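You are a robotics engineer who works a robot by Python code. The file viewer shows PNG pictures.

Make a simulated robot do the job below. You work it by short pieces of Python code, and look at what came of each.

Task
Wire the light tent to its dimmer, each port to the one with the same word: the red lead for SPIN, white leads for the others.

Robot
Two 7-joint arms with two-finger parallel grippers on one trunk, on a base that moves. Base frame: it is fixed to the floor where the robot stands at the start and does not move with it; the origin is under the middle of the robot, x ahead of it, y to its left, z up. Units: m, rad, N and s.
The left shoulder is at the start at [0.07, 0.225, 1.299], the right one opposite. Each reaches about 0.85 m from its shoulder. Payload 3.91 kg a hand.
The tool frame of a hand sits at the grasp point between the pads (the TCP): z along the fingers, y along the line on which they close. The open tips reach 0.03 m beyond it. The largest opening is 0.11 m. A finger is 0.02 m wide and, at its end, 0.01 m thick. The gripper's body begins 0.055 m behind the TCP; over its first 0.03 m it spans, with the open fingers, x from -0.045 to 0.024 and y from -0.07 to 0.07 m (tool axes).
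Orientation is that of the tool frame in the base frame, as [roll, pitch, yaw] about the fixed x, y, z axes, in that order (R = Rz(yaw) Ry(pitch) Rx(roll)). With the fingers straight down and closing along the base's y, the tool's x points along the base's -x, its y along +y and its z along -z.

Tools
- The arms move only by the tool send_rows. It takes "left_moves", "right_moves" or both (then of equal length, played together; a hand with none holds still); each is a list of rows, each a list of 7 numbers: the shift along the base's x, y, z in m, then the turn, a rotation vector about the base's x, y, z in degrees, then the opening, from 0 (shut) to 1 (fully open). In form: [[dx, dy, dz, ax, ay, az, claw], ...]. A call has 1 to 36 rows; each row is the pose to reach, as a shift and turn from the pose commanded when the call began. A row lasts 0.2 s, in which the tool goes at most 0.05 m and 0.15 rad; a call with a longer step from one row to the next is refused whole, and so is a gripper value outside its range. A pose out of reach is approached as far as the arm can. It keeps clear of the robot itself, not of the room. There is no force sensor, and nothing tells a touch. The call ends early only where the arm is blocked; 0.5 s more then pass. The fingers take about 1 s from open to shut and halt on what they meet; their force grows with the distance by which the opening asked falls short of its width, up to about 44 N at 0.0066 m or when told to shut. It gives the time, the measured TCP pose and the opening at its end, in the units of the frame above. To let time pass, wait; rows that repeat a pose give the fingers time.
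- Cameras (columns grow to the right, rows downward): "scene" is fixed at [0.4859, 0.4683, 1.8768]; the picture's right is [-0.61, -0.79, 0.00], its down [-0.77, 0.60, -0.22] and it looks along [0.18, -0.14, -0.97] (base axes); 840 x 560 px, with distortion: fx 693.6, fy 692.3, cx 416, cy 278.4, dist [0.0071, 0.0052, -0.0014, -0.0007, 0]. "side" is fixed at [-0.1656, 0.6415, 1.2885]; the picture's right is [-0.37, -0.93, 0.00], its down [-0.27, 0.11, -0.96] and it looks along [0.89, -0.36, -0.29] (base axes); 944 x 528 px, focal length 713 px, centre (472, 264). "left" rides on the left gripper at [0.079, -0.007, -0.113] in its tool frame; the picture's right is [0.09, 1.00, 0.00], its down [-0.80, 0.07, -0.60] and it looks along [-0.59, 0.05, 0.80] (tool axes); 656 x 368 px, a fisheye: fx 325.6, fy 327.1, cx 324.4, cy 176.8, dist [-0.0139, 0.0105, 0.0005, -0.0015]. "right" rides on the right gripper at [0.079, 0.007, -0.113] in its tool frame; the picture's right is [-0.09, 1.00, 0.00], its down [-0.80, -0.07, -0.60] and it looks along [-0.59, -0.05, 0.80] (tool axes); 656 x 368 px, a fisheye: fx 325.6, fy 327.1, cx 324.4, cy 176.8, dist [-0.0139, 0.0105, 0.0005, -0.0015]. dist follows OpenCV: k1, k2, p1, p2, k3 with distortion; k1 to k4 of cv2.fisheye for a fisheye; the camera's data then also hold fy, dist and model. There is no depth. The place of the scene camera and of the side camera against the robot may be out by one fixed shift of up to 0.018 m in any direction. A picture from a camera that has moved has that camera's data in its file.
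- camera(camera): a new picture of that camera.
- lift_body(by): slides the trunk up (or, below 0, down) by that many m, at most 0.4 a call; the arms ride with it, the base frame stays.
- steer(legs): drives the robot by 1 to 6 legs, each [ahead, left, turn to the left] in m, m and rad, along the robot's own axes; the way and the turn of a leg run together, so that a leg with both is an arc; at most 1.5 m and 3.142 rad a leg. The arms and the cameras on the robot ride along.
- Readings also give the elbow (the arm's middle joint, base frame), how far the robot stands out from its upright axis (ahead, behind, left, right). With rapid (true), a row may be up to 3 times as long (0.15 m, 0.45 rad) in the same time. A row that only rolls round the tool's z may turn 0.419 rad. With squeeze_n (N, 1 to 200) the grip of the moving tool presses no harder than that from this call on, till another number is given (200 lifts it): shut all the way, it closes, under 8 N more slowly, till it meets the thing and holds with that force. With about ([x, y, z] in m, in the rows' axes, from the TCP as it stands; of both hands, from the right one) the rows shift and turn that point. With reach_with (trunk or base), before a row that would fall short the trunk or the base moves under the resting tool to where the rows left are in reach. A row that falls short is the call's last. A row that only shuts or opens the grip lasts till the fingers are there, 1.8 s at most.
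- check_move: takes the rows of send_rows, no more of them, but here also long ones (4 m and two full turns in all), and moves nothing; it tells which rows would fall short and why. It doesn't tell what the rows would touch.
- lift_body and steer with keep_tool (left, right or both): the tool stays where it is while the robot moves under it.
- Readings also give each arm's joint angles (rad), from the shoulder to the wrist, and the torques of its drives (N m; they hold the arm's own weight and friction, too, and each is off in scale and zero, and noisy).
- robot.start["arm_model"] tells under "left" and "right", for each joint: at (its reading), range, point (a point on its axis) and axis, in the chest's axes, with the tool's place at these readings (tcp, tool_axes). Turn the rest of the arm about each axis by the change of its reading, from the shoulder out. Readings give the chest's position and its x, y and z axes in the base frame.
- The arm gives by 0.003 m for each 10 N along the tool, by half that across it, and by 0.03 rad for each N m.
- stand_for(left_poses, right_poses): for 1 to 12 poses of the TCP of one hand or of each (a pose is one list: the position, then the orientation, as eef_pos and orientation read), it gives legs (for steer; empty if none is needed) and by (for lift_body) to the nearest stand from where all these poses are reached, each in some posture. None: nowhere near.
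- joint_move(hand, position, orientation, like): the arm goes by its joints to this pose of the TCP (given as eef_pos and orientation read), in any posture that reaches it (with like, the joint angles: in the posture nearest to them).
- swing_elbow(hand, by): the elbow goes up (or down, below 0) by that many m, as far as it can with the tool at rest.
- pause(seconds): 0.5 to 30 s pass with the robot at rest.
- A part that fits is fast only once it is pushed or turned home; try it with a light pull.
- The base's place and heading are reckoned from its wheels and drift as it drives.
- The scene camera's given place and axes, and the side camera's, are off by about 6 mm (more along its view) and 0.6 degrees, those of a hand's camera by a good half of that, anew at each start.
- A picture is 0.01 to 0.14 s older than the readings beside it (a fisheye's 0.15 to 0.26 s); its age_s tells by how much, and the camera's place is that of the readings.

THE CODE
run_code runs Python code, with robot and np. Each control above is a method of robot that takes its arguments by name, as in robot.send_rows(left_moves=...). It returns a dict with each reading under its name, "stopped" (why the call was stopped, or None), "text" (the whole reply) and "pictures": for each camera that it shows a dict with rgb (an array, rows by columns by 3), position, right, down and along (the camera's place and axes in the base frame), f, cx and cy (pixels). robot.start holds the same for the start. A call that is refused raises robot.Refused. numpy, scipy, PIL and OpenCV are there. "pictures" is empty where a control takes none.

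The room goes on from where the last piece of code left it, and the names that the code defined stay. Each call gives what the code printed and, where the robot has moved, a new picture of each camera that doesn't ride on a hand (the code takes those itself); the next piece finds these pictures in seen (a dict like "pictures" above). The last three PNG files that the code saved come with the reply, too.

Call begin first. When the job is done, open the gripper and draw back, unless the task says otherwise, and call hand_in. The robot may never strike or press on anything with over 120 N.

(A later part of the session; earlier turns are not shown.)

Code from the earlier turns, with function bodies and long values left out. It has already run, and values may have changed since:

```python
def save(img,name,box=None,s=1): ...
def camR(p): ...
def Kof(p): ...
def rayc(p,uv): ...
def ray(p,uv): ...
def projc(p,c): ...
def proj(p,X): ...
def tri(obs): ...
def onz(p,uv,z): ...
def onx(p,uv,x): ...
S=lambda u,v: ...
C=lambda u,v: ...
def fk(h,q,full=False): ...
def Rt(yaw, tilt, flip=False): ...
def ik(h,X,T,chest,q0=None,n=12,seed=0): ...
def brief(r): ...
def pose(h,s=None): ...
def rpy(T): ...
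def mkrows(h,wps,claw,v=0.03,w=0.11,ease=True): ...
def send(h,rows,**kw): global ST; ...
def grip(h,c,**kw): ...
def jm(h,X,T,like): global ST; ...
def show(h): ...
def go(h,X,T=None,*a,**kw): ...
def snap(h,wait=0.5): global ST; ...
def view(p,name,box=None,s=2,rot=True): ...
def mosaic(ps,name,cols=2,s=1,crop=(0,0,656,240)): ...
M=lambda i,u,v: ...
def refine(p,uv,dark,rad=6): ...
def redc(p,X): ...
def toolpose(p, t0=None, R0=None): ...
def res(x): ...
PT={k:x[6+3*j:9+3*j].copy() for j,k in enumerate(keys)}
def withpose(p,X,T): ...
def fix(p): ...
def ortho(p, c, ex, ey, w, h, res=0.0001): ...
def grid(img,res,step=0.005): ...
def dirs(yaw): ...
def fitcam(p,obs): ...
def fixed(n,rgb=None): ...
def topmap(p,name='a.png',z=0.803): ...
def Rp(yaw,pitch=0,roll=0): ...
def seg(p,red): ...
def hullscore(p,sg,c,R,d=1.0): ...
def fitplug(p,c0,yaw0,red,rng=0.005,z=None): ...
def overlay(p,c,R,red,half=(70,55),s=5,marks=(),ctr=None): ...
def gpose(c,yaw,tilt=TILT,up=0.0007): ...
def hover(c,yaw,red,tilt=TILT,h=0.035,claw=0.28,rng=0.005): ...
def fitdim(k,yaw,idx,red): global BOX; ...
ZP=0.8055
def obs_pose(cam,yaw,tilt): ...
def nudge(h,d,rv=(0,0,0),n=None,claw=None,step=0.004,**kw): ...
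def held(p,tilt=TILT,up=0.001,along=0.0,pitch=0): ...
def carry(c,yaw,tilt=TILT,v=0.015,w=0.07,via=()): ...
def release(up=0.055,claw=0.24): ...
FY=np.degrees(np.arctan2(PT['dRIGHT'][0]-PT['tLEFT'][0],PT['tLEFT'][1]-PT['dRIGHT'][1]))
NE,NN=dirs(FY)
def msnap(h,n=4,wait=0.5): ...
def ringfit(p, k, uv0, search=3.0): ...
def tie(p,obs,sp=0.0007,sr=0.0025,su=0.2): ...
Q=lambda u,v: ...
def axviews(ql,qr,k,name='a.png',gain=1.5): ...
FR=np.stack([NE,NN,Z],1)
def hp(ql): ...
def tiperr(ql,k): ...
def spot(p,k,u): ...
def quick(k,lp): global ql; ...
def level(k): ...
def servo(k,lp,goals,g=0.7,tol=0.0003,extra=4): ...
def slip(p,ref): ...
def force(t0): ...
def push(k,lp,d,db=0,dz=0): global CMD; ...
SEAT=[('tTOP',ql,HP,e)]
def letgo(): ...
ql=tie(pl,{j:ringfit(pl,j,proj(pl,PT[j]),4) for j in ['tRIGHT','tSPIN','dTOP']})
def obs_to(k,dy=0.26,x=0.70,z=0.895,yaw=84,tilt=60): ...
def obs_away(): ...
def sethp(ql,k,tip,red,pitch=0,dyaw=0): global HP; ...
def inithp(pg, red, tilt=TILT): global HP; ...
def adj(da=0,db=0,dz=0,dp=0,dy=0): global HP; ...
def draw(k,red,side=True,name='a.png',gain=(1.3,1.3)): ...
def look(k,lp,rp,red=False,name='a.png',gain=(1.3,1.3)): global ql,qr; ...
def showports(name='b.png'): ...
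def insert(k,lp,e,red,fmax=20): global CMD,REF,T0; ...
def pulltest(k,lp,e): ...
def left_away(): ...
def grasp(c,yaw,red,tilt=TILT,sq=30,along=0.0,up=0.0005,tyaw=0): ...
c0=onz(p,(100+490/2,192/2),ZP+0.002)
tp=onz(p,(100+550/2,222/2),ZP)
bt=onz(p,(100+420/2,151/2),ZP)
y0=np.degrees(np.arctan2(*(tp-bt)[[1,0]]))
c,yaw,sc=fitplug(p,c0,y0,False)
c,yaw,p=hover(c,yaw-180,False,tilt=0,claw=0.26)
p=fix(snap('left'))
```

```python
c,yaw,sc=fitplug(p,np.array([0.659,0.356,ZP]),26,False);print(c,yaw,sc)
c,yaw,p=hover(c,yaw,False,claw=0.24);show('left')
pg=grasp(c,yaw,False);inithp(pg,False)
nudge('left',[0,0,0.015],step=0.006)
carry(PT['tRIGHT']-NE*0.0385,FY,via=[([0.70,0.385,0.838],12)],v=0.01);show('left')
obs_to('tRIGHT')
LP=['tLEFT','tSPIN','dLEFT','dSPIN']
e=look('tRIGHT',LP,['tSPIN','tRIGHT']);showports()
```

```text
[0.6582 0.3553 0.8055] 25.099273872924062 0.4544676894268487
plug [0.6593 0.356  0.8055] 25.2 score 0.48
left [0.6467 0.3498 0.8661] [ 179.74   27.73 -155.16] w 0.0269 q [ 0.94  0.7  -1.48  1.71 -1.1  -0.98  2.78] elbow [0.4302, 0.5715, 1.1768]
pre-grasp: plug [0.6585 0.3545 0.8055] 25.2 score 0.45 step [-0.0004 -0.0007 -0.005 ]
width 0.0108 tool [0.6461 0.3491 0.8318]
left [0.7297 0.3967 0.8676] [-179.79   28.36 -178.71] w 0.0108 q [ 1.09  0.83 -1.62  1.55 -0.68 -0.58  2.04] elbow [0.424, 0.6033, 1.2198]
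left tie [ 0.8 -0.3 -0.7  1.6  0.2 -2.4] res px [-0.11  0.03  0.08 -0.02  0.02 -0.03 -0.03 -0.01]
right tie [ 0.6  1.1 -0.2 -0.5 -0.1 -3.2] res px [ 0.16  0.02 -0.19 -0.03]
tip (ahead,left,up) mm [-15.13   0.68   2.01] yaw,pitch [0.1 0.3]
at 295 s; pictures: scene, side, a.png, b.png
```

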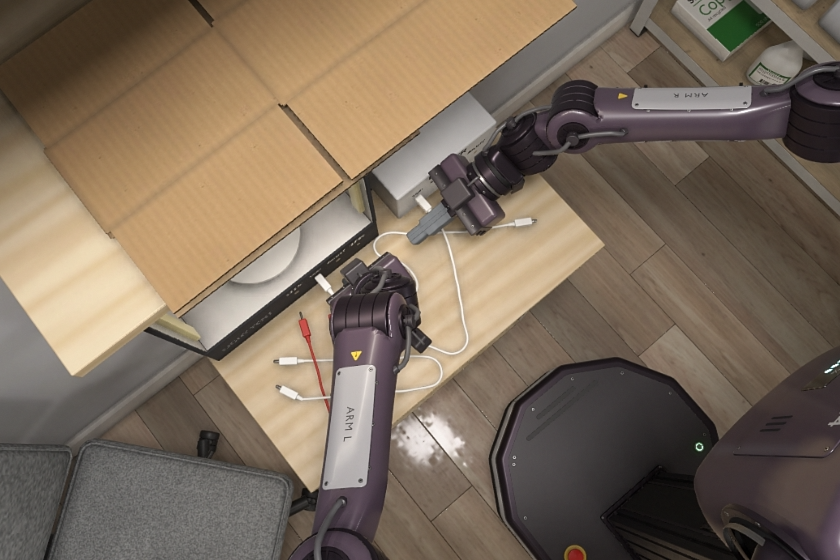

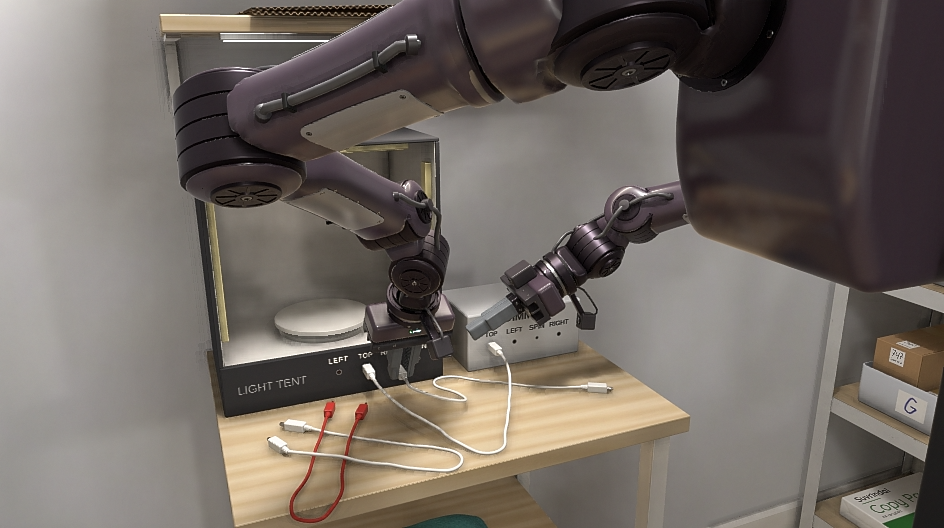

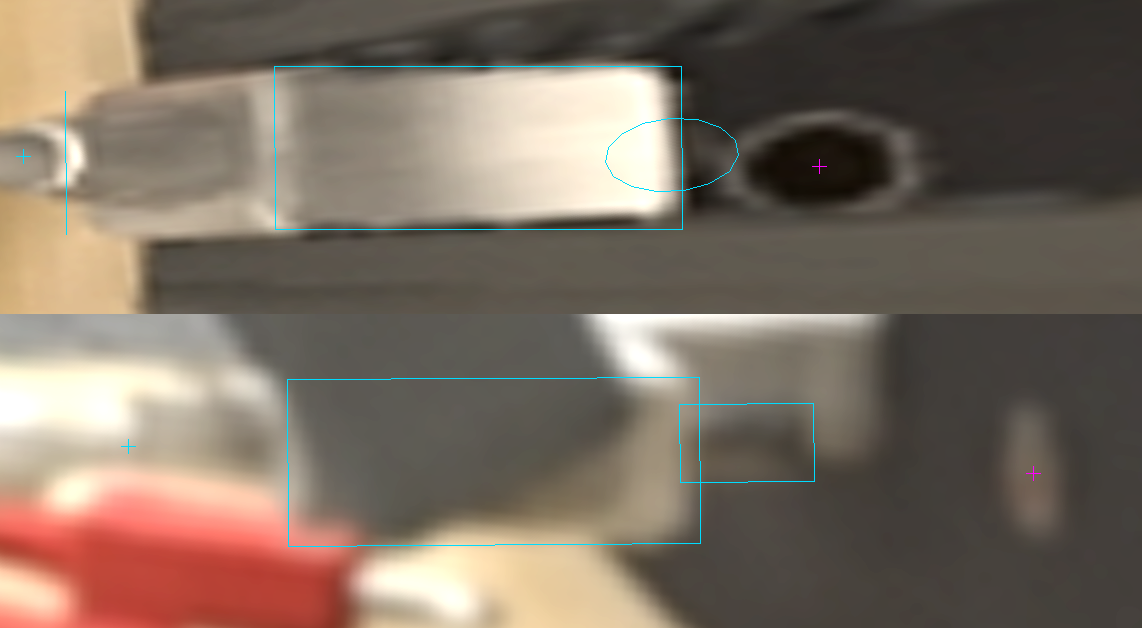

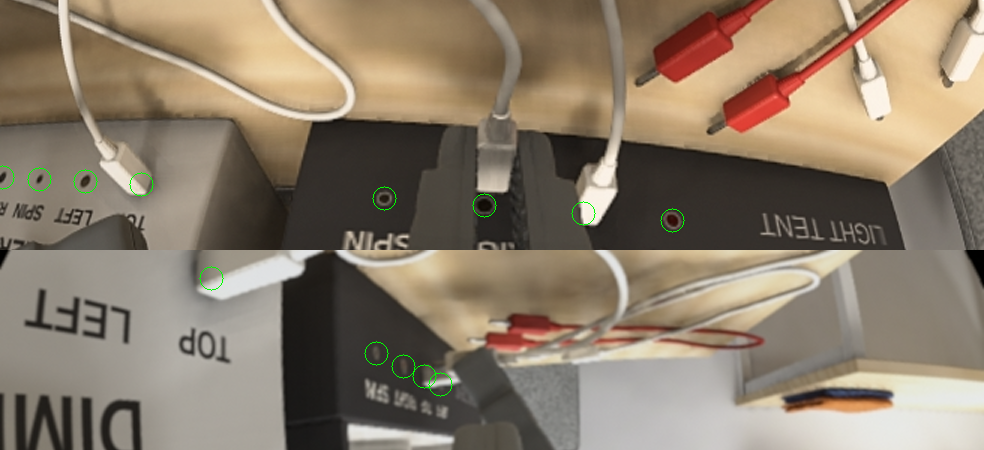

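```python
level('tRIGHT')
e=servo('tRIGHT',LP,[-0.009,-0.005,-0.003,-0.002],g=0.6,tol=0.00035)
if max(abs(e[1]),abs(e[2]))<0.0006:
    ok,e=insert('tRIGHT',LP,e,False)
    if ok: ok,e=pulltest('tRIGHT',LP,e)
e=look('tRIGHT',LP,['tSPIN'])
```

```text
tip mm [-14.28  -0.45   2.71] ang [0.  0.3] res 0.12 read [-14.   -0.6   2.7] tq [16.91, 1.93, 11.47, 2.2, 0.8, -0.25, -0.06]
tip mm [-10.21  -0.2    1.11] ang [0.1 0.3] res 0.16 read [-10.8   0.1   1.4] tq [17.14, 2.08, 11.57, 2.12, 0.79, -0.29, -0.06]
tip mm [-5.31 -0.22  0.47] ang [0.1 0.3] res 0.12 read [-6.4  0.3  0.2] tq [16.8, 2.01, 11.56, 2.49, 0.79, -0.24, -0.06]
tip mm [-3.3  -0.15  0.12] ang [0.1 0.3] res 0.09 read [-4.8  0.6  0.4] tq [17.48, 2.28, 11.4, 2.05, 0.77, -0.24, -0.09]
tip mm [-2.79  0.12 -0.11] ang [0.1 0.3] res 0.1 read [-4.3  0.7  0.3] tq [17.25, 1.6, 11.71, 2.06, 0.84, -0.27, -0.06]
tip mm [ 0.08 -0.08 -0.65] ang [0.1 0.3] res 0.15 read [-1.5  0.6 -0.7] tq [17.11, 1.42, 11.61, 1.98, 0.78, -0.32, -0.04]
   cmd [-0.8  0.1 -0.1] push N [-0.   0.1 -0.3] slip (np.float64(0.0), np.float64(0.0), 1.0)
tip mm [ 1.55 -0.16 -0.1 ] ang [-0.   0.1] res 0.08 read [ 1.5 -0.4  1. ] tq [18.4, 1.41, 12.03, 1.41, 0.99, -0.45, -0.04]
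   cmd [ 1.2  0.1 -0.1] push N [0.8 0.4 0.7] slip (np.float64(0.0), np.float64(0.0), 0.99)
tip mm [ 2.65 -0.17 -0.17] ang [-0.1 -0. ] res 0.08 read [ 1.9  0.7 -0.6] tq [18.94, 1.52, 12.59, 1.34, 1.26, -0.61, -0.04]
   cmd [ 3.2  0.1 -0.1] push N [1.9 0.5 1.1] slip (np.float64(0.0), np.float64(0.0), 0.98)
tip mm [ 4.02 -0.14 -0.18] ang [-0.1 -0.1] res 0.08 read [3.5 0.2 0.4] tq [19.87, 1.58, 13.26, 0.83, 1.52, -0.83, -0.04]
   cmd [ 5.2  0.1 -0.1] push N [3.2 0.8 1.7] slip (np.float64(0.0), np.float64(0.0), 0.98)
tip mm [ 4.51 -0.12 -0.  ] ang [-0.1 -0.2] res 0.11 read [ 3.9 -0.3  0.1] tq [20.53, 1.46, 13.79, 0.31, 1.84, -0.98, -0.06]
   cmd [ 7.2  0.1 -0.1] push N [5.1 0.8 1.2] slip (np.float64(0.0), np.float64(0.0), 0.98)
tip mm [ 5.57 -0.11 -0.17] ang [-0.2 -0.4] res 0.09 read [ 6.3  0.5 -0.3] tq [21.33, 1.2, 14.6, 0.15, 2.32, -1.05, -0.06]
   cmd [ 9.2  0.1 -0.1] push N [7.1 0.3 1. ] slip (np.float64(0.0), np.float64(0.0), 0.98)
tip mm [ 8.61 -0.12 -0.2 ] ang [-0.1 -0.3] res 0.08 read [ 8.  -0.2 -0.2] tq [20.69, 0.9, 14.09, 0.89, 2.21, -0.7, -0.08]
   cmd [11.2  0.1 -0.1] push N [ 6.1 -0.6  0.7] slip (np.float64(0.0), np.float64(0.0), 0.98)
tip mm [ 9.92 -0.08 -0.19] ang [-0.1 -0.3] res 0.07 read [10.1  0.  -0.8] tq [20.89, 1.31, 13.84, 0.22, 2.1, -0.96, -0.08]
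   cmd [13.2  0.1 -0.1] push N [6.3 0.5 0.6] slip (np.float64(0.0), np.float64(0.0), 0.97)
tip mm [10.12 -0.1  -0.34] ang [-0.2 -0.4] res 0.12 read [10.2  0.  -0.8] tq [22.21, 0.94, 14.8, -0.29, 2.65, -1.05, -0.04]
   cmd [15.2  0.1 -0.1] push N [8.7 0.  0.7] slip (np.float64(0.0), np.float64(-0.25), 0.97)
tip mm [10.11 -0.12 -0.35] ang [-0.2 -0.6] res 0.25 read [10.2  0.1 -0.9] tq [23.74, 0.79, 16.35, -0.85, 3.38, -1.26, -0.07]
   cmd [17.2  0.1 -0.1] push N [11.8 -0.3  1.1] slip (np.float64(0.0), np.float64(0.0), 0.97)
HOME
tip mm [10.03 -0.1  -0.17] ang [0. 0.] res 0.1 read [10.3  0.2 -0.7] tq [19.22, 1.0, 12.81, 1.79, 1.55, -0.26, -0.05]
   cmd [10.1  0.1 -0.1] push N [ 2.5 -1.   0.9] slip (np.float64(0.0), np.float64(0.0), 0.97)
tip mm [10.11 -0.08 -0.15] ang [0.  0.1] res 0.09 read [10.2  0.1 -0.8] tq [17.67, 0.83, 11.72, 3.04, 1.02, 0.17, -0.06]
   cmd [ 7.9  0.1 -0.1] push N [-0.7 -1.7  0.9] slip (np.float64(0.0), np.float64(0.0), 0.97)
held under pull: True
tip mm [10.15 -0.09 -0.29] ang [-0.1 -0.3] res 0.15 read [10.2  0.1 -0.8] tq [21.35, -0.1, 14.98, 0.96, 2.55, -0.39, -0.06]
   cmd [14.1  0.1 -0.1] push N [ 6.9 -2.1  1. ] slip (np.float64(0.0), np.float64(0.0), 0.97)
tip mm [10.06 -0.1  -0.18] ang [-0.1 -0.1] res 0.16 read [10.2  0.2 -0.8] tq [19.31, 1.12, 12.99, 1.83, 1.68, -0.2, -0.11]
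   cmd [11.1  0.1 -0.1] push N [ 3.  -1.2  0.7] slip (np.float64(0.0), np.float64(0.0), 0.97)
left tie [-0.1 -0.2 -0.4  1.7  0.2 -2.7] res px [-0.05 -0.03  0.06  0.07 -0.16  0.03  0.11 -0.11]
right tie [ 0.   0.   0.2  0.1 -0.1  0. ] res px [0. 0.]
tip (ahead,left,up) mm [10.09 -0.1  -0.2 ] yaw,pitch [-0.1 -0.1]
at 320 s; pictures: scene, side, a.png
```

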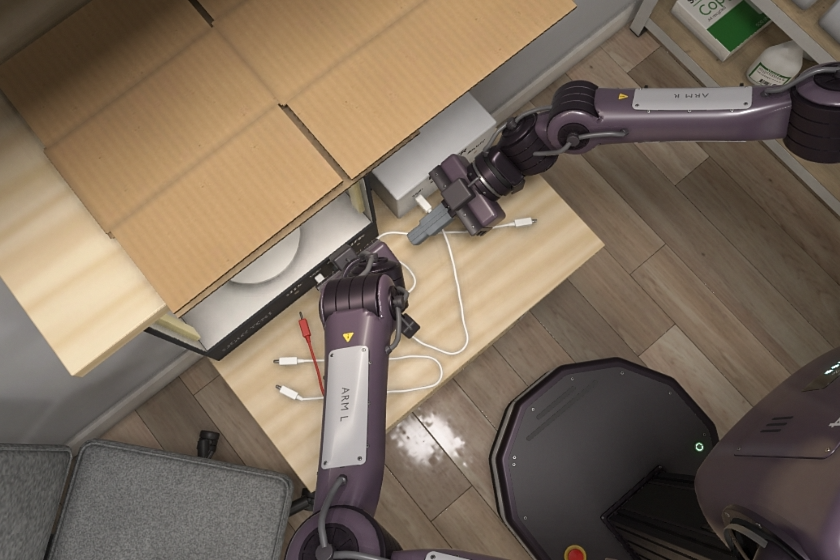

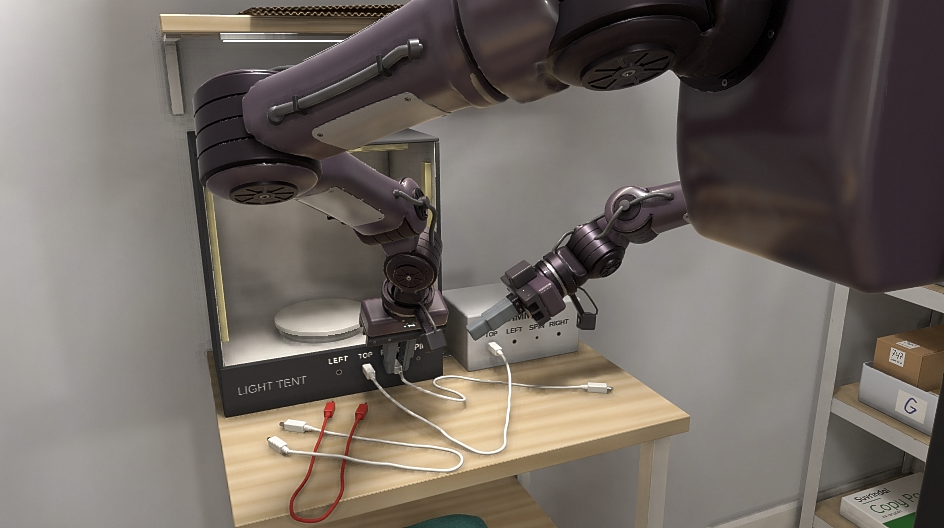

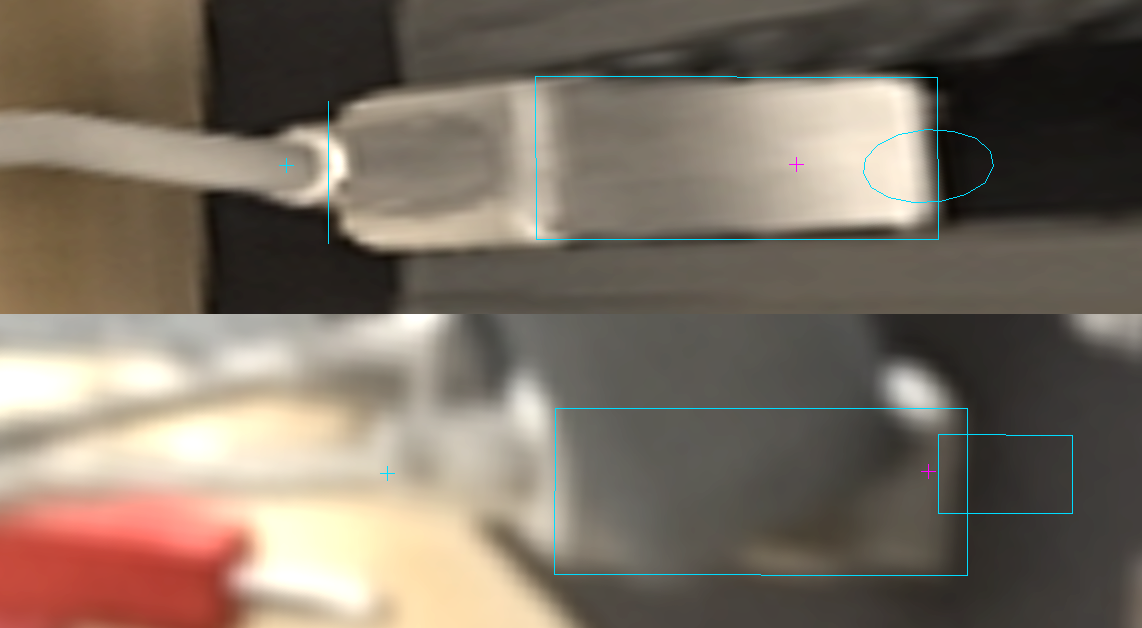

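```python
SEAT.append(('tRIGHT',ql,HP,e))
letgo();obs_away()
go('left',[0.65,0.25,0.93],Rt(-60,20))
c,yaw,p=hover(np.array([0.654,0.126,ZP]),-113,False,claw=0.28);show('left')
```

```text
plug [0.6548 0.1239 0.8055] -119.7 score 0.42
left [0.66   0.1369 0.8675] [179.97  28.07  66.86] w 0.0309 q [ 1.28  0.21 -1.85  1.09 -0.9   0.32  0.52] elbow [0.5151, 0.4398, 1.2271]
at 334 s; pictures: scene, side, a.png
```

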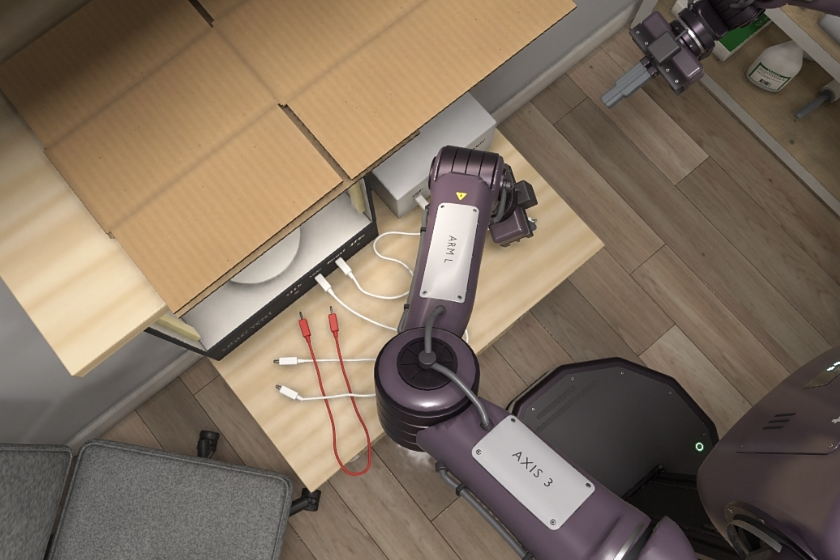

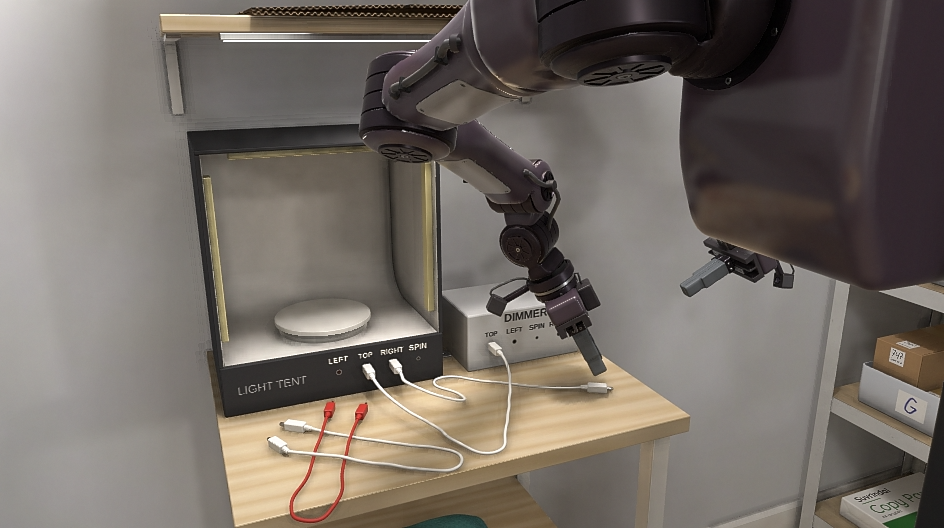

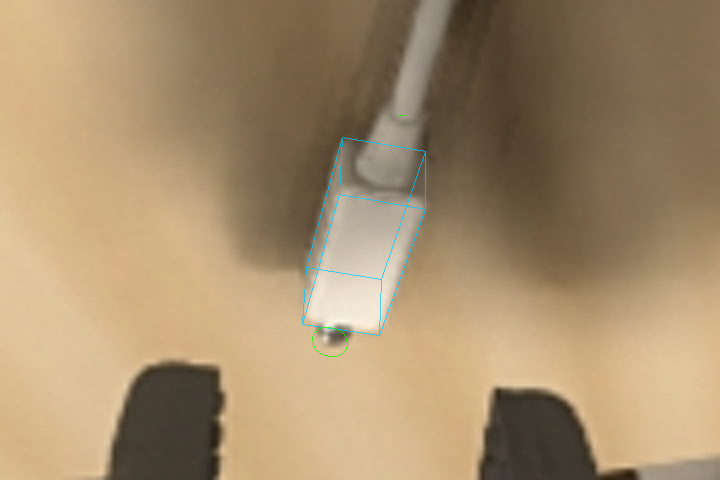

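```python
pg=grasp(c,yaw,False);inithp(pg,False)
nudge('left',[0,0,0.015],step=0.006)
carry([0.67,0.113,0.825],-80,v=0.01);carry([0.70,0.11,0.832],-35,v=0.01)
carry(PT['dRIGHT']-NE*0.0385,FY,v=0.01);show('left')
obs_to('dRIGHT',x=0.69)
LP=['tSPIN','dLEFT','dSPIN','dRIGHT']
e=look('dRIGHT',['dLEFT','dRIGHT'],['dRIGHT'],gain=(1.2,1.0));showports()
```

```text
pre-grasp: plug [0.6553 0.1251 0.8055] -120.7 score 0.4 step [ 0.0012  0.0009 -0.0047]
width 0.0107 tool [0.6624 0.1376 0.833 ]
left [0.7376 0.1186 0.8648] [ 179.74   27.96 -179.22] w 0.0107 q [ 0.93  0.07 -1.34  1.08 -0.83 -0.96  2.05] elbow [0.4778, 0.3943, 1.1467]
left tie [-0.1 -0.5  0.4  1.4 -0.2 -0.8] res px [ 0.03  0.08 -0.05 -0.06]
right tie [ 0.2 -0.   0.2  0.1 -0.1 -0.1] res px [-0.  0.]
tip (ahead,left,up) mm [-13.28   0.78  -1.31] yaw,pitch [-0.2  0. ]
at 351 s; pictures: scene, side, a.png, b.png
```

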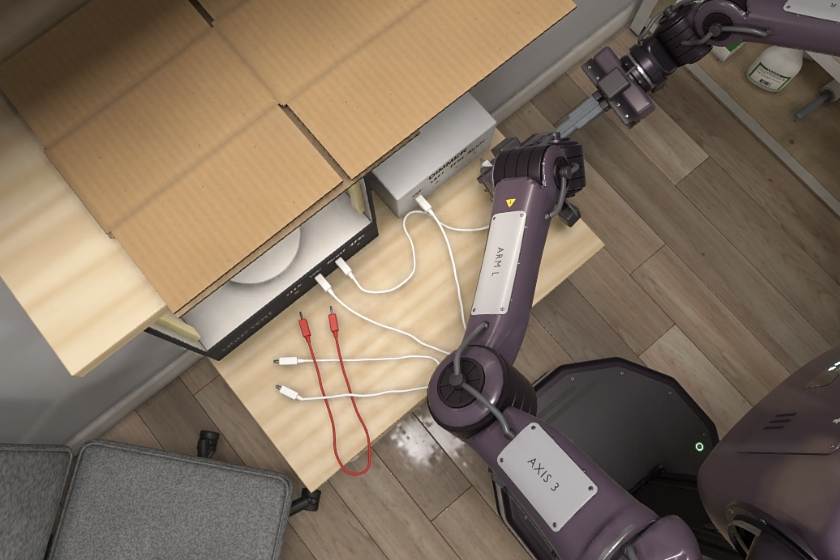

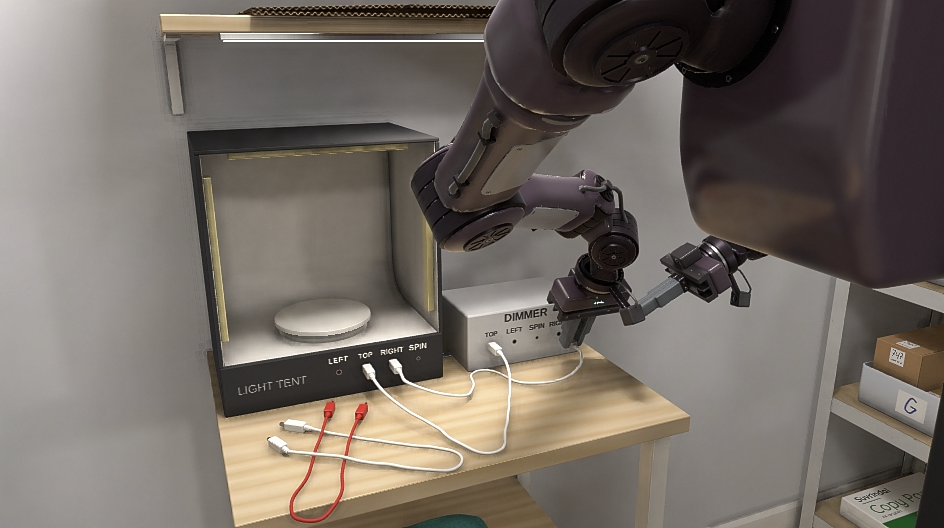

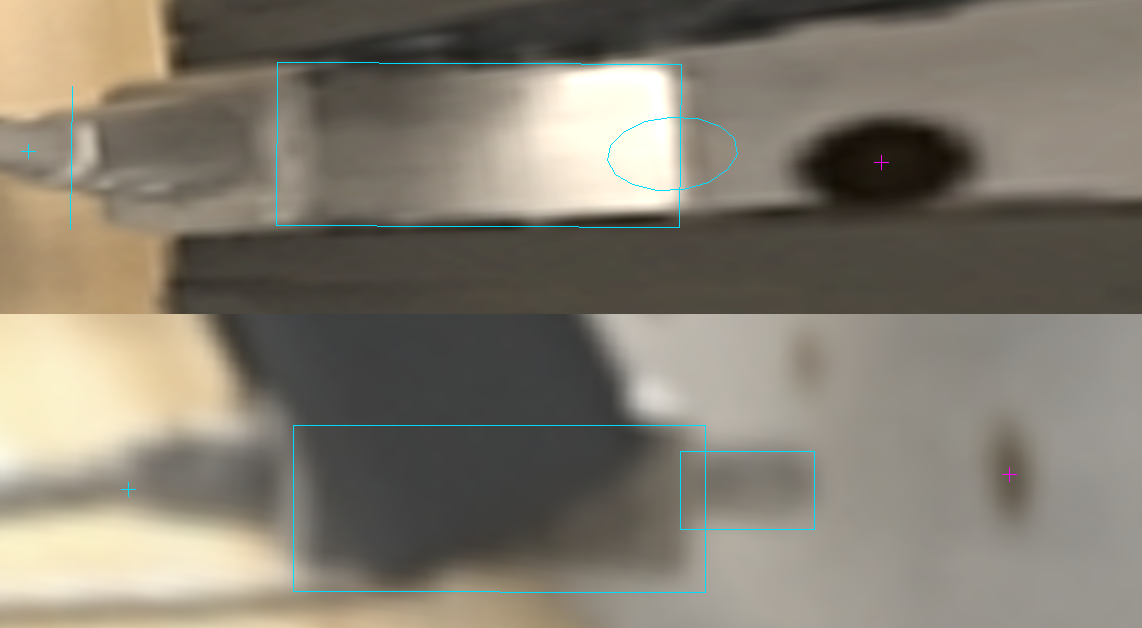

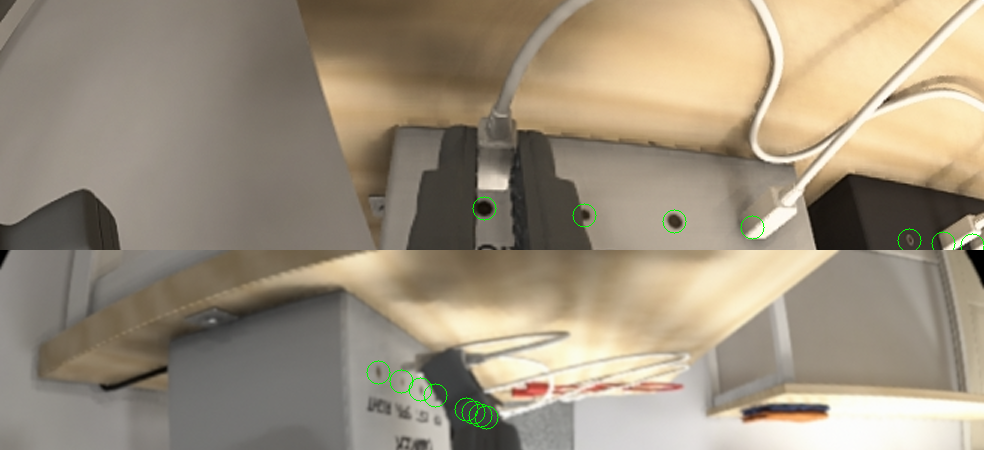

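```python
nudge('left',FR@[0.006,-0.0006,0.0008])
e=look('dRIGHT',['tSPIN','dLEFT','dSPIN'],['dRIGHT','dSPIN'],gain=(1.2,1.0));showports()
```

```text
left tie [ 0.4 -0.8 -0.2  0.7 -0.  -1.8] res px [-0.02  0.04 -0.02 -0.02 -0.01 -0.02]
right tie [  2.4  10.   -7.2  53.2   2.6 -51.3] res px [ 2.48 -3.1  -2.85  3.46]
tip (ahead,left,up) mm [-6.77 -0.42 -0.9 ] yaw,pitch [-0.3  0.1]
at 352 s; pictures: scene, side, a.png, b.png
```

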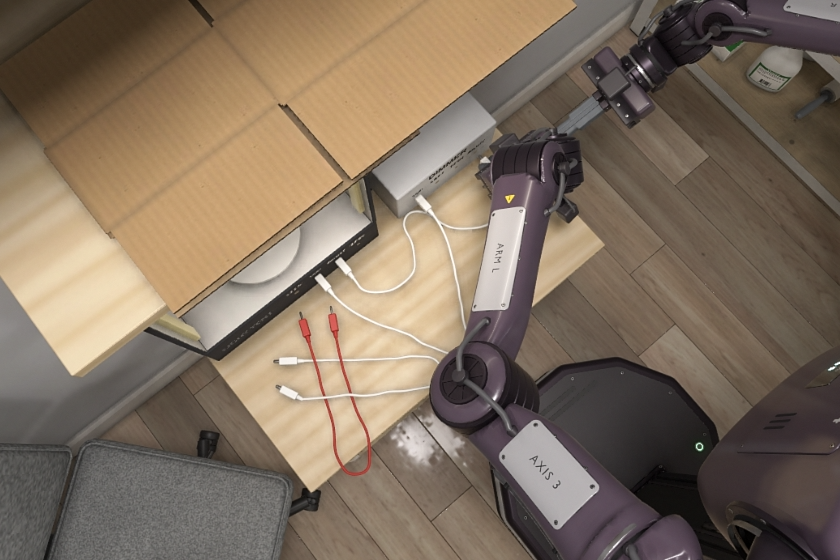

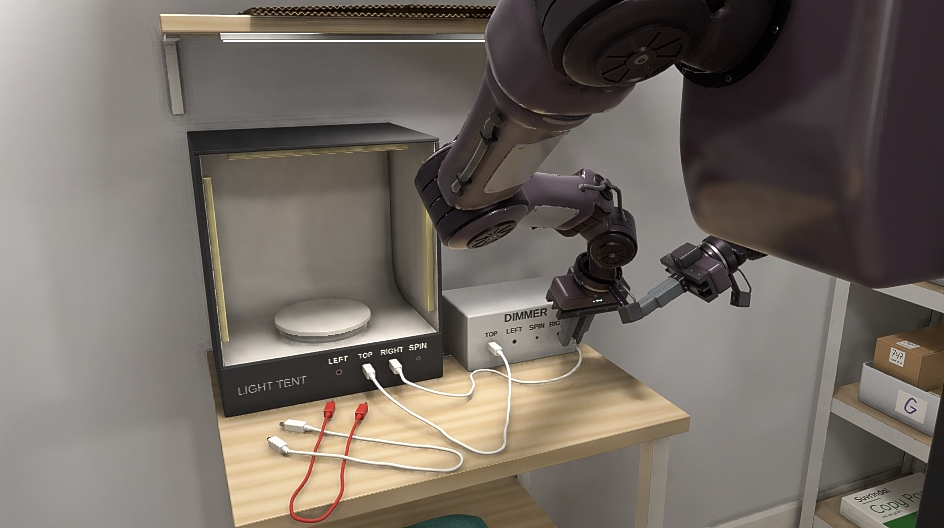

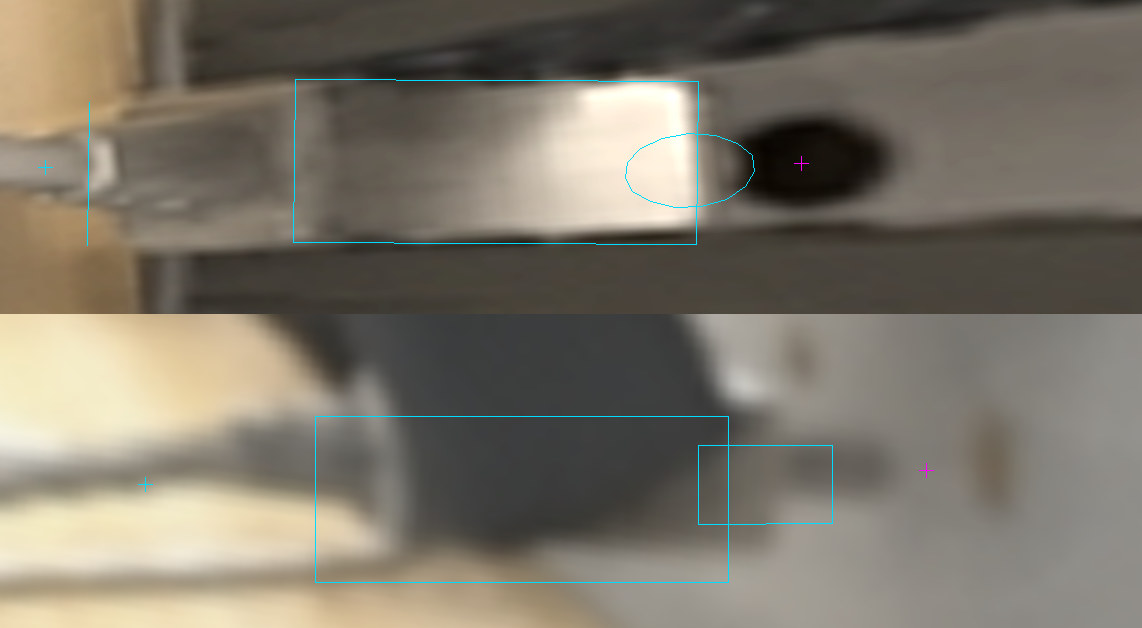

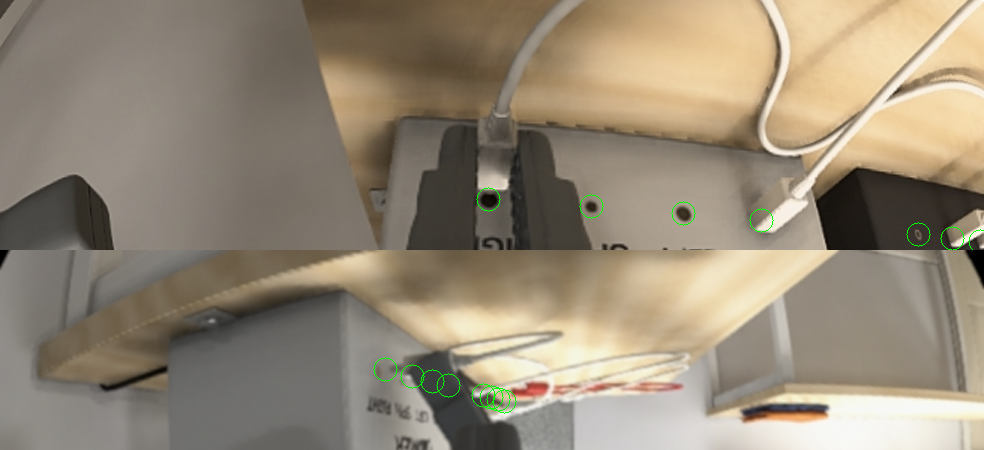

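```python
pr=fix(msnap('right',3,wait=0));qr=tie(pr,{'dRIGHT':refine(pr,proj(pr,PT['dRIGHT']),True,5)},0.003,0.006,0.3)
e=draw('dRIGHT',False,gain=(1.2,1.0))
```

```text
right tie [ 0.3 -0.2 -0.3 -0.2  0.  -0.2] res px [-0. -0.]
tip (ahead,left,up) mm [-6.77 -0.42 -0.9 ] yaw,pitch [-0.3  0.1]
at 352 s; pictures: a.png
```

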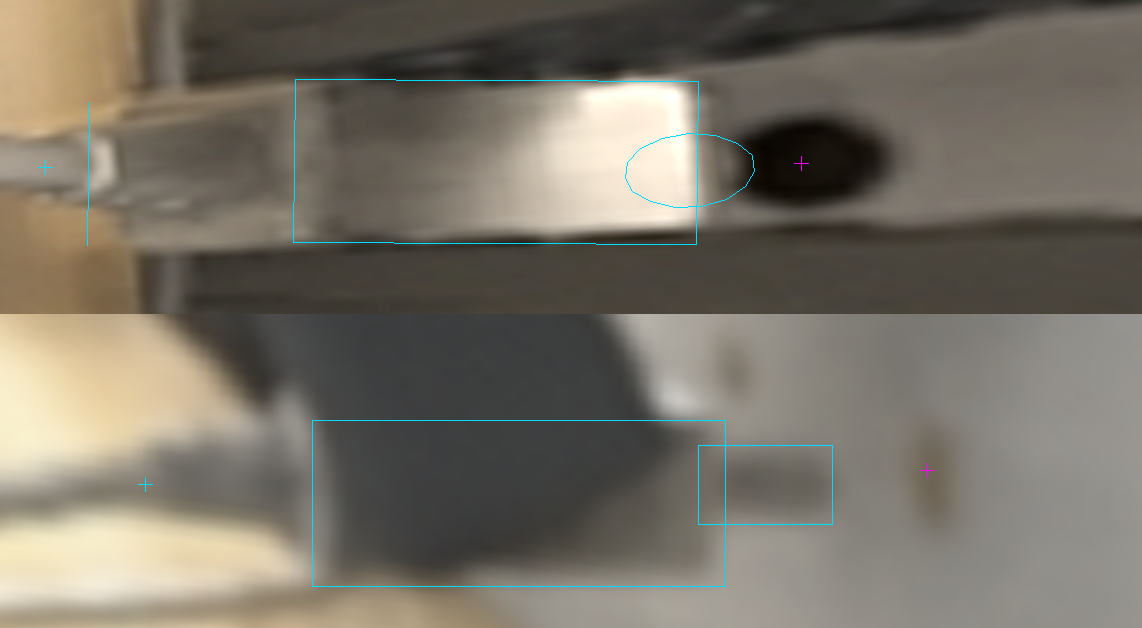

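```python
def dock(k,lp,red,goals=(-0.005,-0.003,-0.002)):
    level(k)
    e=servo(k,lp,list(goals),g=0.6,tol=0.00035);ok=False
    if max(abs(e[1]),abs(e[2]))<0.0006:
        ok,e=insert(k,lp,e,red)
        if ok: ok,e=pulltest(k,lp,e)
    print('OK' if ok else 'NOT DONE');return ok,e
adj(da=-0.7,dz=0.55,dp=-0.4)
LP=['tSPIN','dLEFT','dSPIN']
ok,e=dock('dRIGHT',LP,False)
e=look('dRIGHT',LP,[],gain=(1.2,1.0))
```

```text
held at [0.001  0.0003 0.0299]
tip mm [-8.1  -0.19 -0.57] ang [ 0.1 -0.1] res 0.09 read [-8.4 -0.5  0.5] tq [19.05, -3.48, 9.17, 4.57, 0.66, -0.26, -0.04]
tip mm [-5.88 -0.34  0.06] ang [ 0.  -0.1] res 0.08 read [-5.8  0.6  0.9] tq [18.77, -3.5, 9.04, 4.46, 0.65, -0.27, -0.07]
tip mm [-3.19 -0.28  0.27] ang [ 0.1 -0.1] res 0.06 read [-2.6 -0.5  0. ] tq [19.01, -3.52, 8.91, 4.61, 0.69, -0.25, -0.06]
tip mm [-1.9   0.32  0.63] ang [ 0.1 -0.1] res 0.13 read [-2.9  1.4  0.7] tq [19.08, -3.72, 8.77, 4.56, 0.71, -0.23, -0.06]
tip mm [-2.02 -0.52  0.25] ang [ 0.1 -0.1] res 0.09 read [-2.9 -1.8  1.1] tq [19.07, -3.66, 9.04, 4.42, 0.67, -0.28, -0.08]
tip mm [-1.96  0.34  0.18] ang [ 0.  -0.1] res 0.06 read [-2.1  1.1  0.4] tq [19.16, -3.88, 8.96, 4.6, 0.66, -0.23, -0.06]
tip mm [-0.29 -0.24  0.43] ang [ 0.  -0.1] res 0.12 read [-0.8  0.1  0.6] tq [19.16, -3.54, 8.7, 4.24, 0.72, -0.28, -0.08]
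   cmd [0.  0.2 0.1] push N [ 0.9  0.1 -0.9] slip (np.float64(0.0), np.float64(0.0), 0.99)
tip mm [ 1.27 -0.21  0.36] ang [-0.  -0.2] res 0.07 read [1.6 0.3 1.1] tq [20.45, -2.86, 9.26, 3.83, 1.02, -0.6, -0.08]
   cmd [2.  0.2 0.1] push N [2.6 0.8 0.1] slip (np.float64(0.0), np.float64(0.0), 0.99)
tip mm [ 2.79 -0.2   0.32] ang [-0.1 -0.2] res 0.1 read [ 2.9 -0.9 -0.1] tq [20.53, -2.31, 9.3, 3.01, 1.2, -0.75, -0.07]
   cmd [4.  0.2 0.1] push N [ 4.4  0.9 -1.3] slip (np.float64(0.0), np.float64(0.0), 0.98)
tip mm [ 3.75 -0.24  0.27] ang [-0.1 -0.5] res 0.09 read [ 2.7 -0.5 -0.2] tq [22.77, -2.12, 10.21, 3.03, 1.73, -1.08, -0.06]
   cmd [6.  0.2 0.1] push N [6.4 1.2 1.1] slip (np.float64(0.0), np.float64(0.0), 0.98)
tip mm [ 4.06 -0.2   0.32] ang [-0.1 -0.5] res 0.12 read [ 3.  -0.5 -0.1] tq [23.37, -2.19, 10.62, 3.27, 1.91, -1.05, -0.07]
   cmd [8.  0.2 0.1] push N [7.  0.8 1.7] slip (np.float64(0.0), np.float64(0.0), 0.98)
tip mm [ 5.22 -0.04  0.07] ang [-0.  -0.7] res 0.07 read [ 4.5 -0.1  1. ] tq [24.31, -2.04, 10.73, 2.79, 2.25, -1.07, -0.1]
   cmd [10.   0.2  0.1] push N [9.1 0.3 1.1] slip (np.float64(0.0), np.float64(0.0), 0.98)
tip mm [ 8.8  -0.04 -0.01] ang [ 0.  -0.4] res 0.08 read [ 7.9  0.1 -0.3] tq [21.82, -2.01, 9.47, 3.05, 1.67, -0.66, -0.09]
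   cmd [12.   0.2  0.1] push N [ 7.  -0.  -1.7] slip (np.float64(0.0), np.float64(0.0), 0.98)
tip mm [ 8.84 -0.26  0.27] ang [-0.1 -0.5] res 0.11 read [8.3 0.7 2.1] tq [23.13, -2.56, 9.91, 2.8, 2.2, -0.43, -0.13]
   cmd [14.   0.2  0.1] push N [ 9.8 -1.8 -2.5] slip (np.float64(0.0), np.float64(0.0), 0.98)
tip mm [ 8.53 -0.4   0.42] ang [-0.2 -0.6] res 0.08 read [8.4 0.6 2.2] tq [24.6, -1.88, 10.68, 2.73, 2.74, -0.55, -0.08]
   cmd [16.   0.2  0.1] push N [12.7 -2.2 -2.3] slip (np.float64(0.0), np.float64(0.0), 0.98)
HOME
tip mm [ 8.75 -0.3   0.37] ang [ 0.  -0.2] res 0.14 read [8.4 0.5 2.3] tq [20.35, -3.93, 9.24, 4.72, 1.08, -0.22, -0.07]
   cmd [8.5 0.2 0.1] push N [ 2.  -0.8  0.2] slip (np.float64(0.0), np.float64(0.0), 0.97)
tip mm [ 8.97 -0.18  0.25] ang [0.1 0.2] res 0.07 read [8.4 0.7 2.3] tq [16.71, -3.71, 7.59, 4.86, -0.16, -0.18, -0.02]
   cmd [6.3 0.2 0.1] push N [-4.   1.3 -0.8] slip (np.float64(0.0), np.float64(0.0), 0.9)
held under pull: True
tip mm [ 8.93 -0.18  0.19] ang [-0.2 -0.5] res 0.1 read [8.3 0.6 2.2] tq [22.73, -2.61, 9.93, 3.21, 1.88, -0.64, -0.08]
   cmd [12.5  0.2  0.1] push N [ 7.4 -0.5 -0.5] slip (np.float64(0.0), np.float64(0.0), 0.98)
tip mm [ 8.91 -0.25  0.31] ang [ 0.1 -0.1] res 0.13 read [8.4 0.8 2.3] tq [19.95, -4.26, 9.1, 4.73, 1.05, -0.01, 0.0]
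   cmd [9.5 0.2 0.1] push N [ 2.1 -1.5 -0.8] slip (np.float64(0.0), np.float64(0.0), 0.9)
OK
left tie [ 0.1 -1.  -1.9 -0.2  0.7 -3.1] res px [-0.06  0.08 -0.06 -0.11  0.03 -0.03]
tip (ahead,left,up) mm [ 8.82 -0.28  0.35] yaw,pitch [ 0.1 -0.1]
at 376 s; pictures: scene, side, a.png
```

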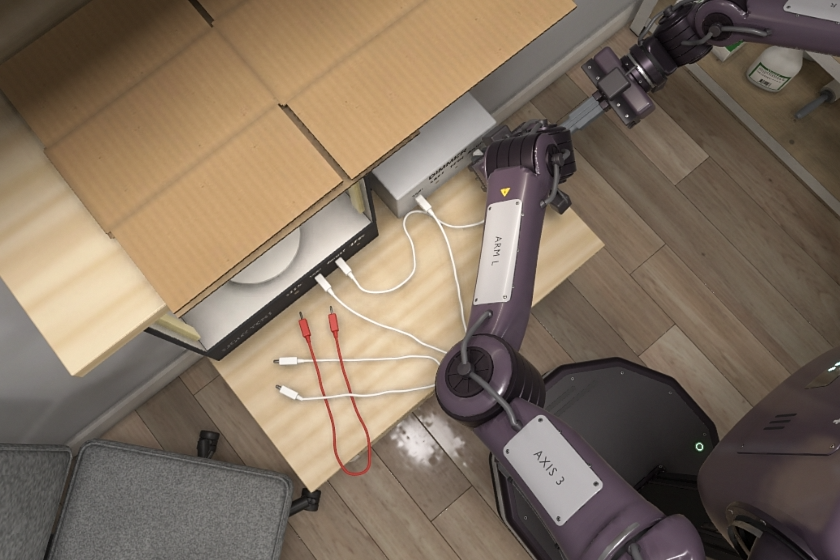

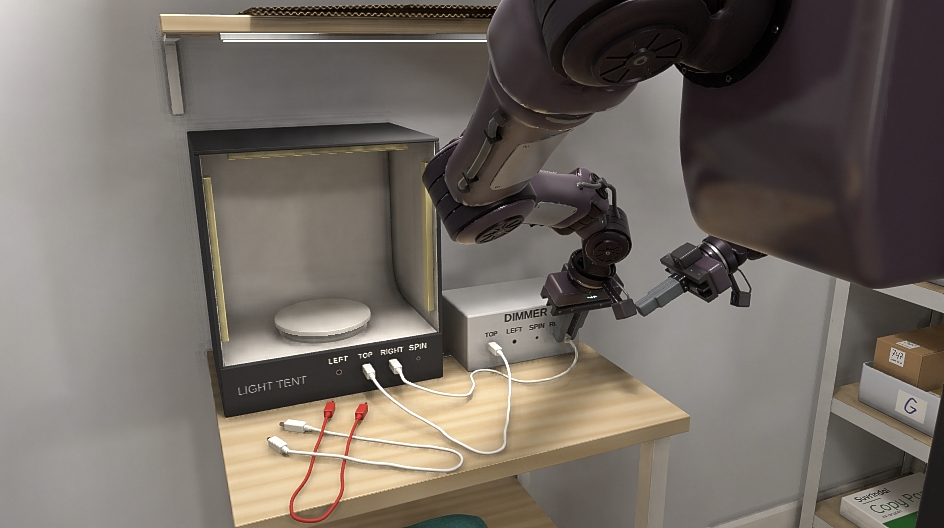

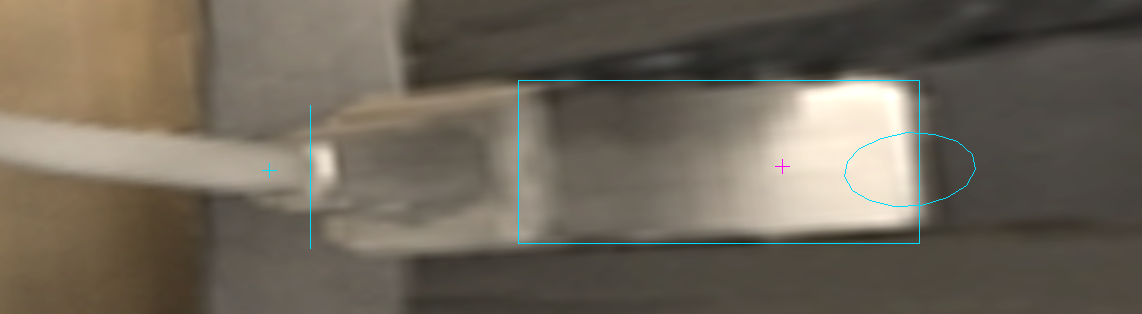

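```python
SEAT.append(('dRIGHT',ql,HP,e))
letgo();obs_away()
go('left',[0.65,0.3,0.95],Rt(-15,15));left_away();topmap(fixed('scene'),'a.png')
```

```text
SHORT left [-0.0006  0.0036  0.0007] 0.01
at 386 s; pictures: scene, side, a.png
```

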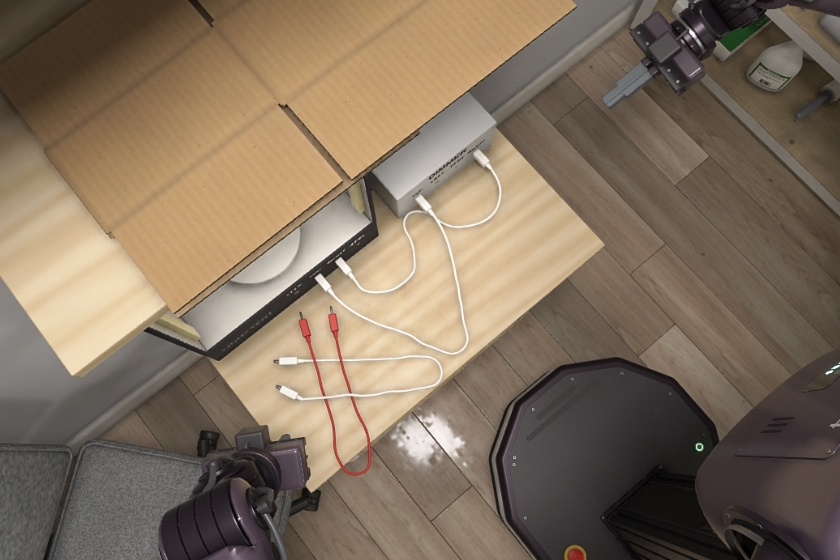

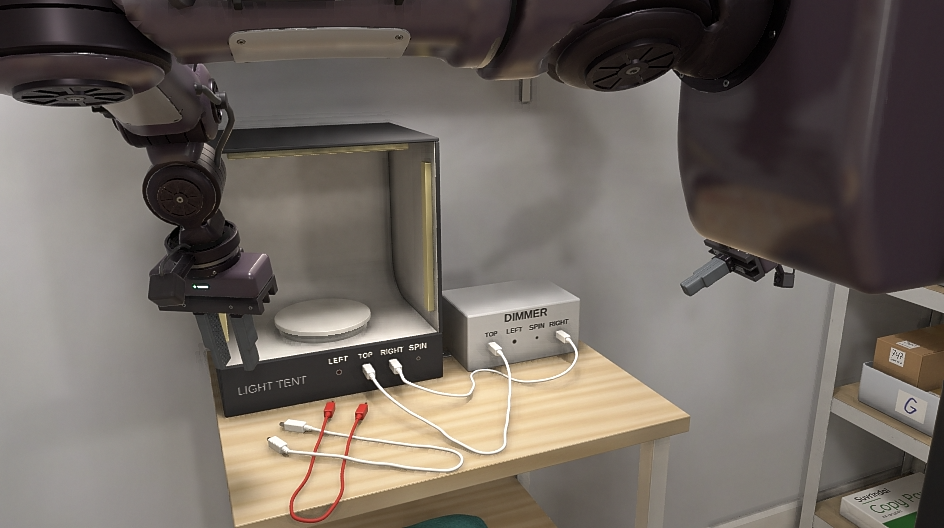

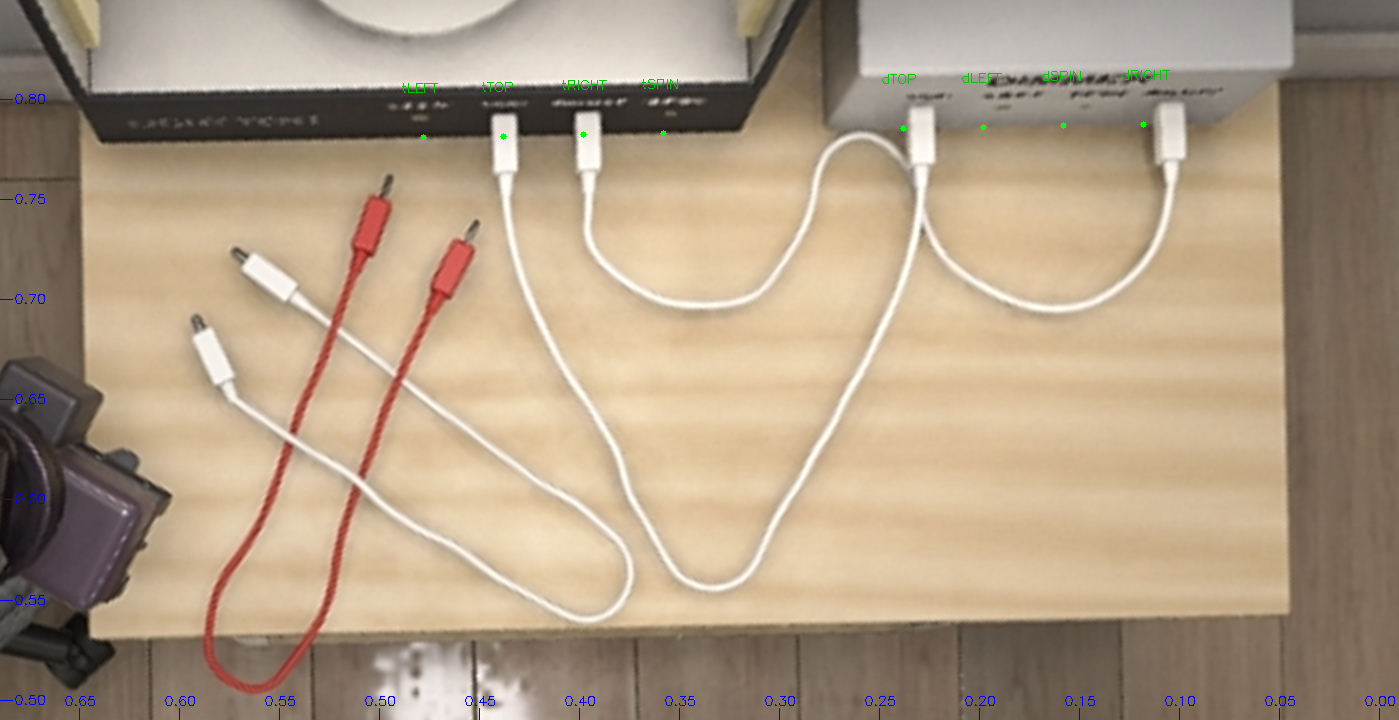

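```python
c,yaw,p=hover(np.array([0.7155,0.463,ZP]),-25,True,claw=0.24)
pg=grasp(c,yaw,True);inithp(pg,True)
nudge('left',[0,0,0.025],step=0.006)
def sv(): return fixed('side')['rgb'][370:528,240:560]
ims=[]
for a,b in [([0.715,0.455,0.862],-35),([0.712,0.40,0.865],-48),([0.708,0.35,0.865],-55),([0.705,0.305,0.865],-55)]:
    carry(a,b,v=0.01);ims.append(sv())
save(np.vstack([np.hstack(ims[:2]),np.hstack(ims[2:])]),'a.png',s=2.2)
```

```text
plug [0.7143 0.463  0.8055] -27.5 score 0.55
pre-grasp: plug [0.7148 0.4627 0.8055] -28.3 score 0.52 step [-0.0009 -0.0005 -0.0045]
width 0.0107 tool [0.7028 0.4696 0.8335]
at 402 s; pictures: scene, side, a.png
```

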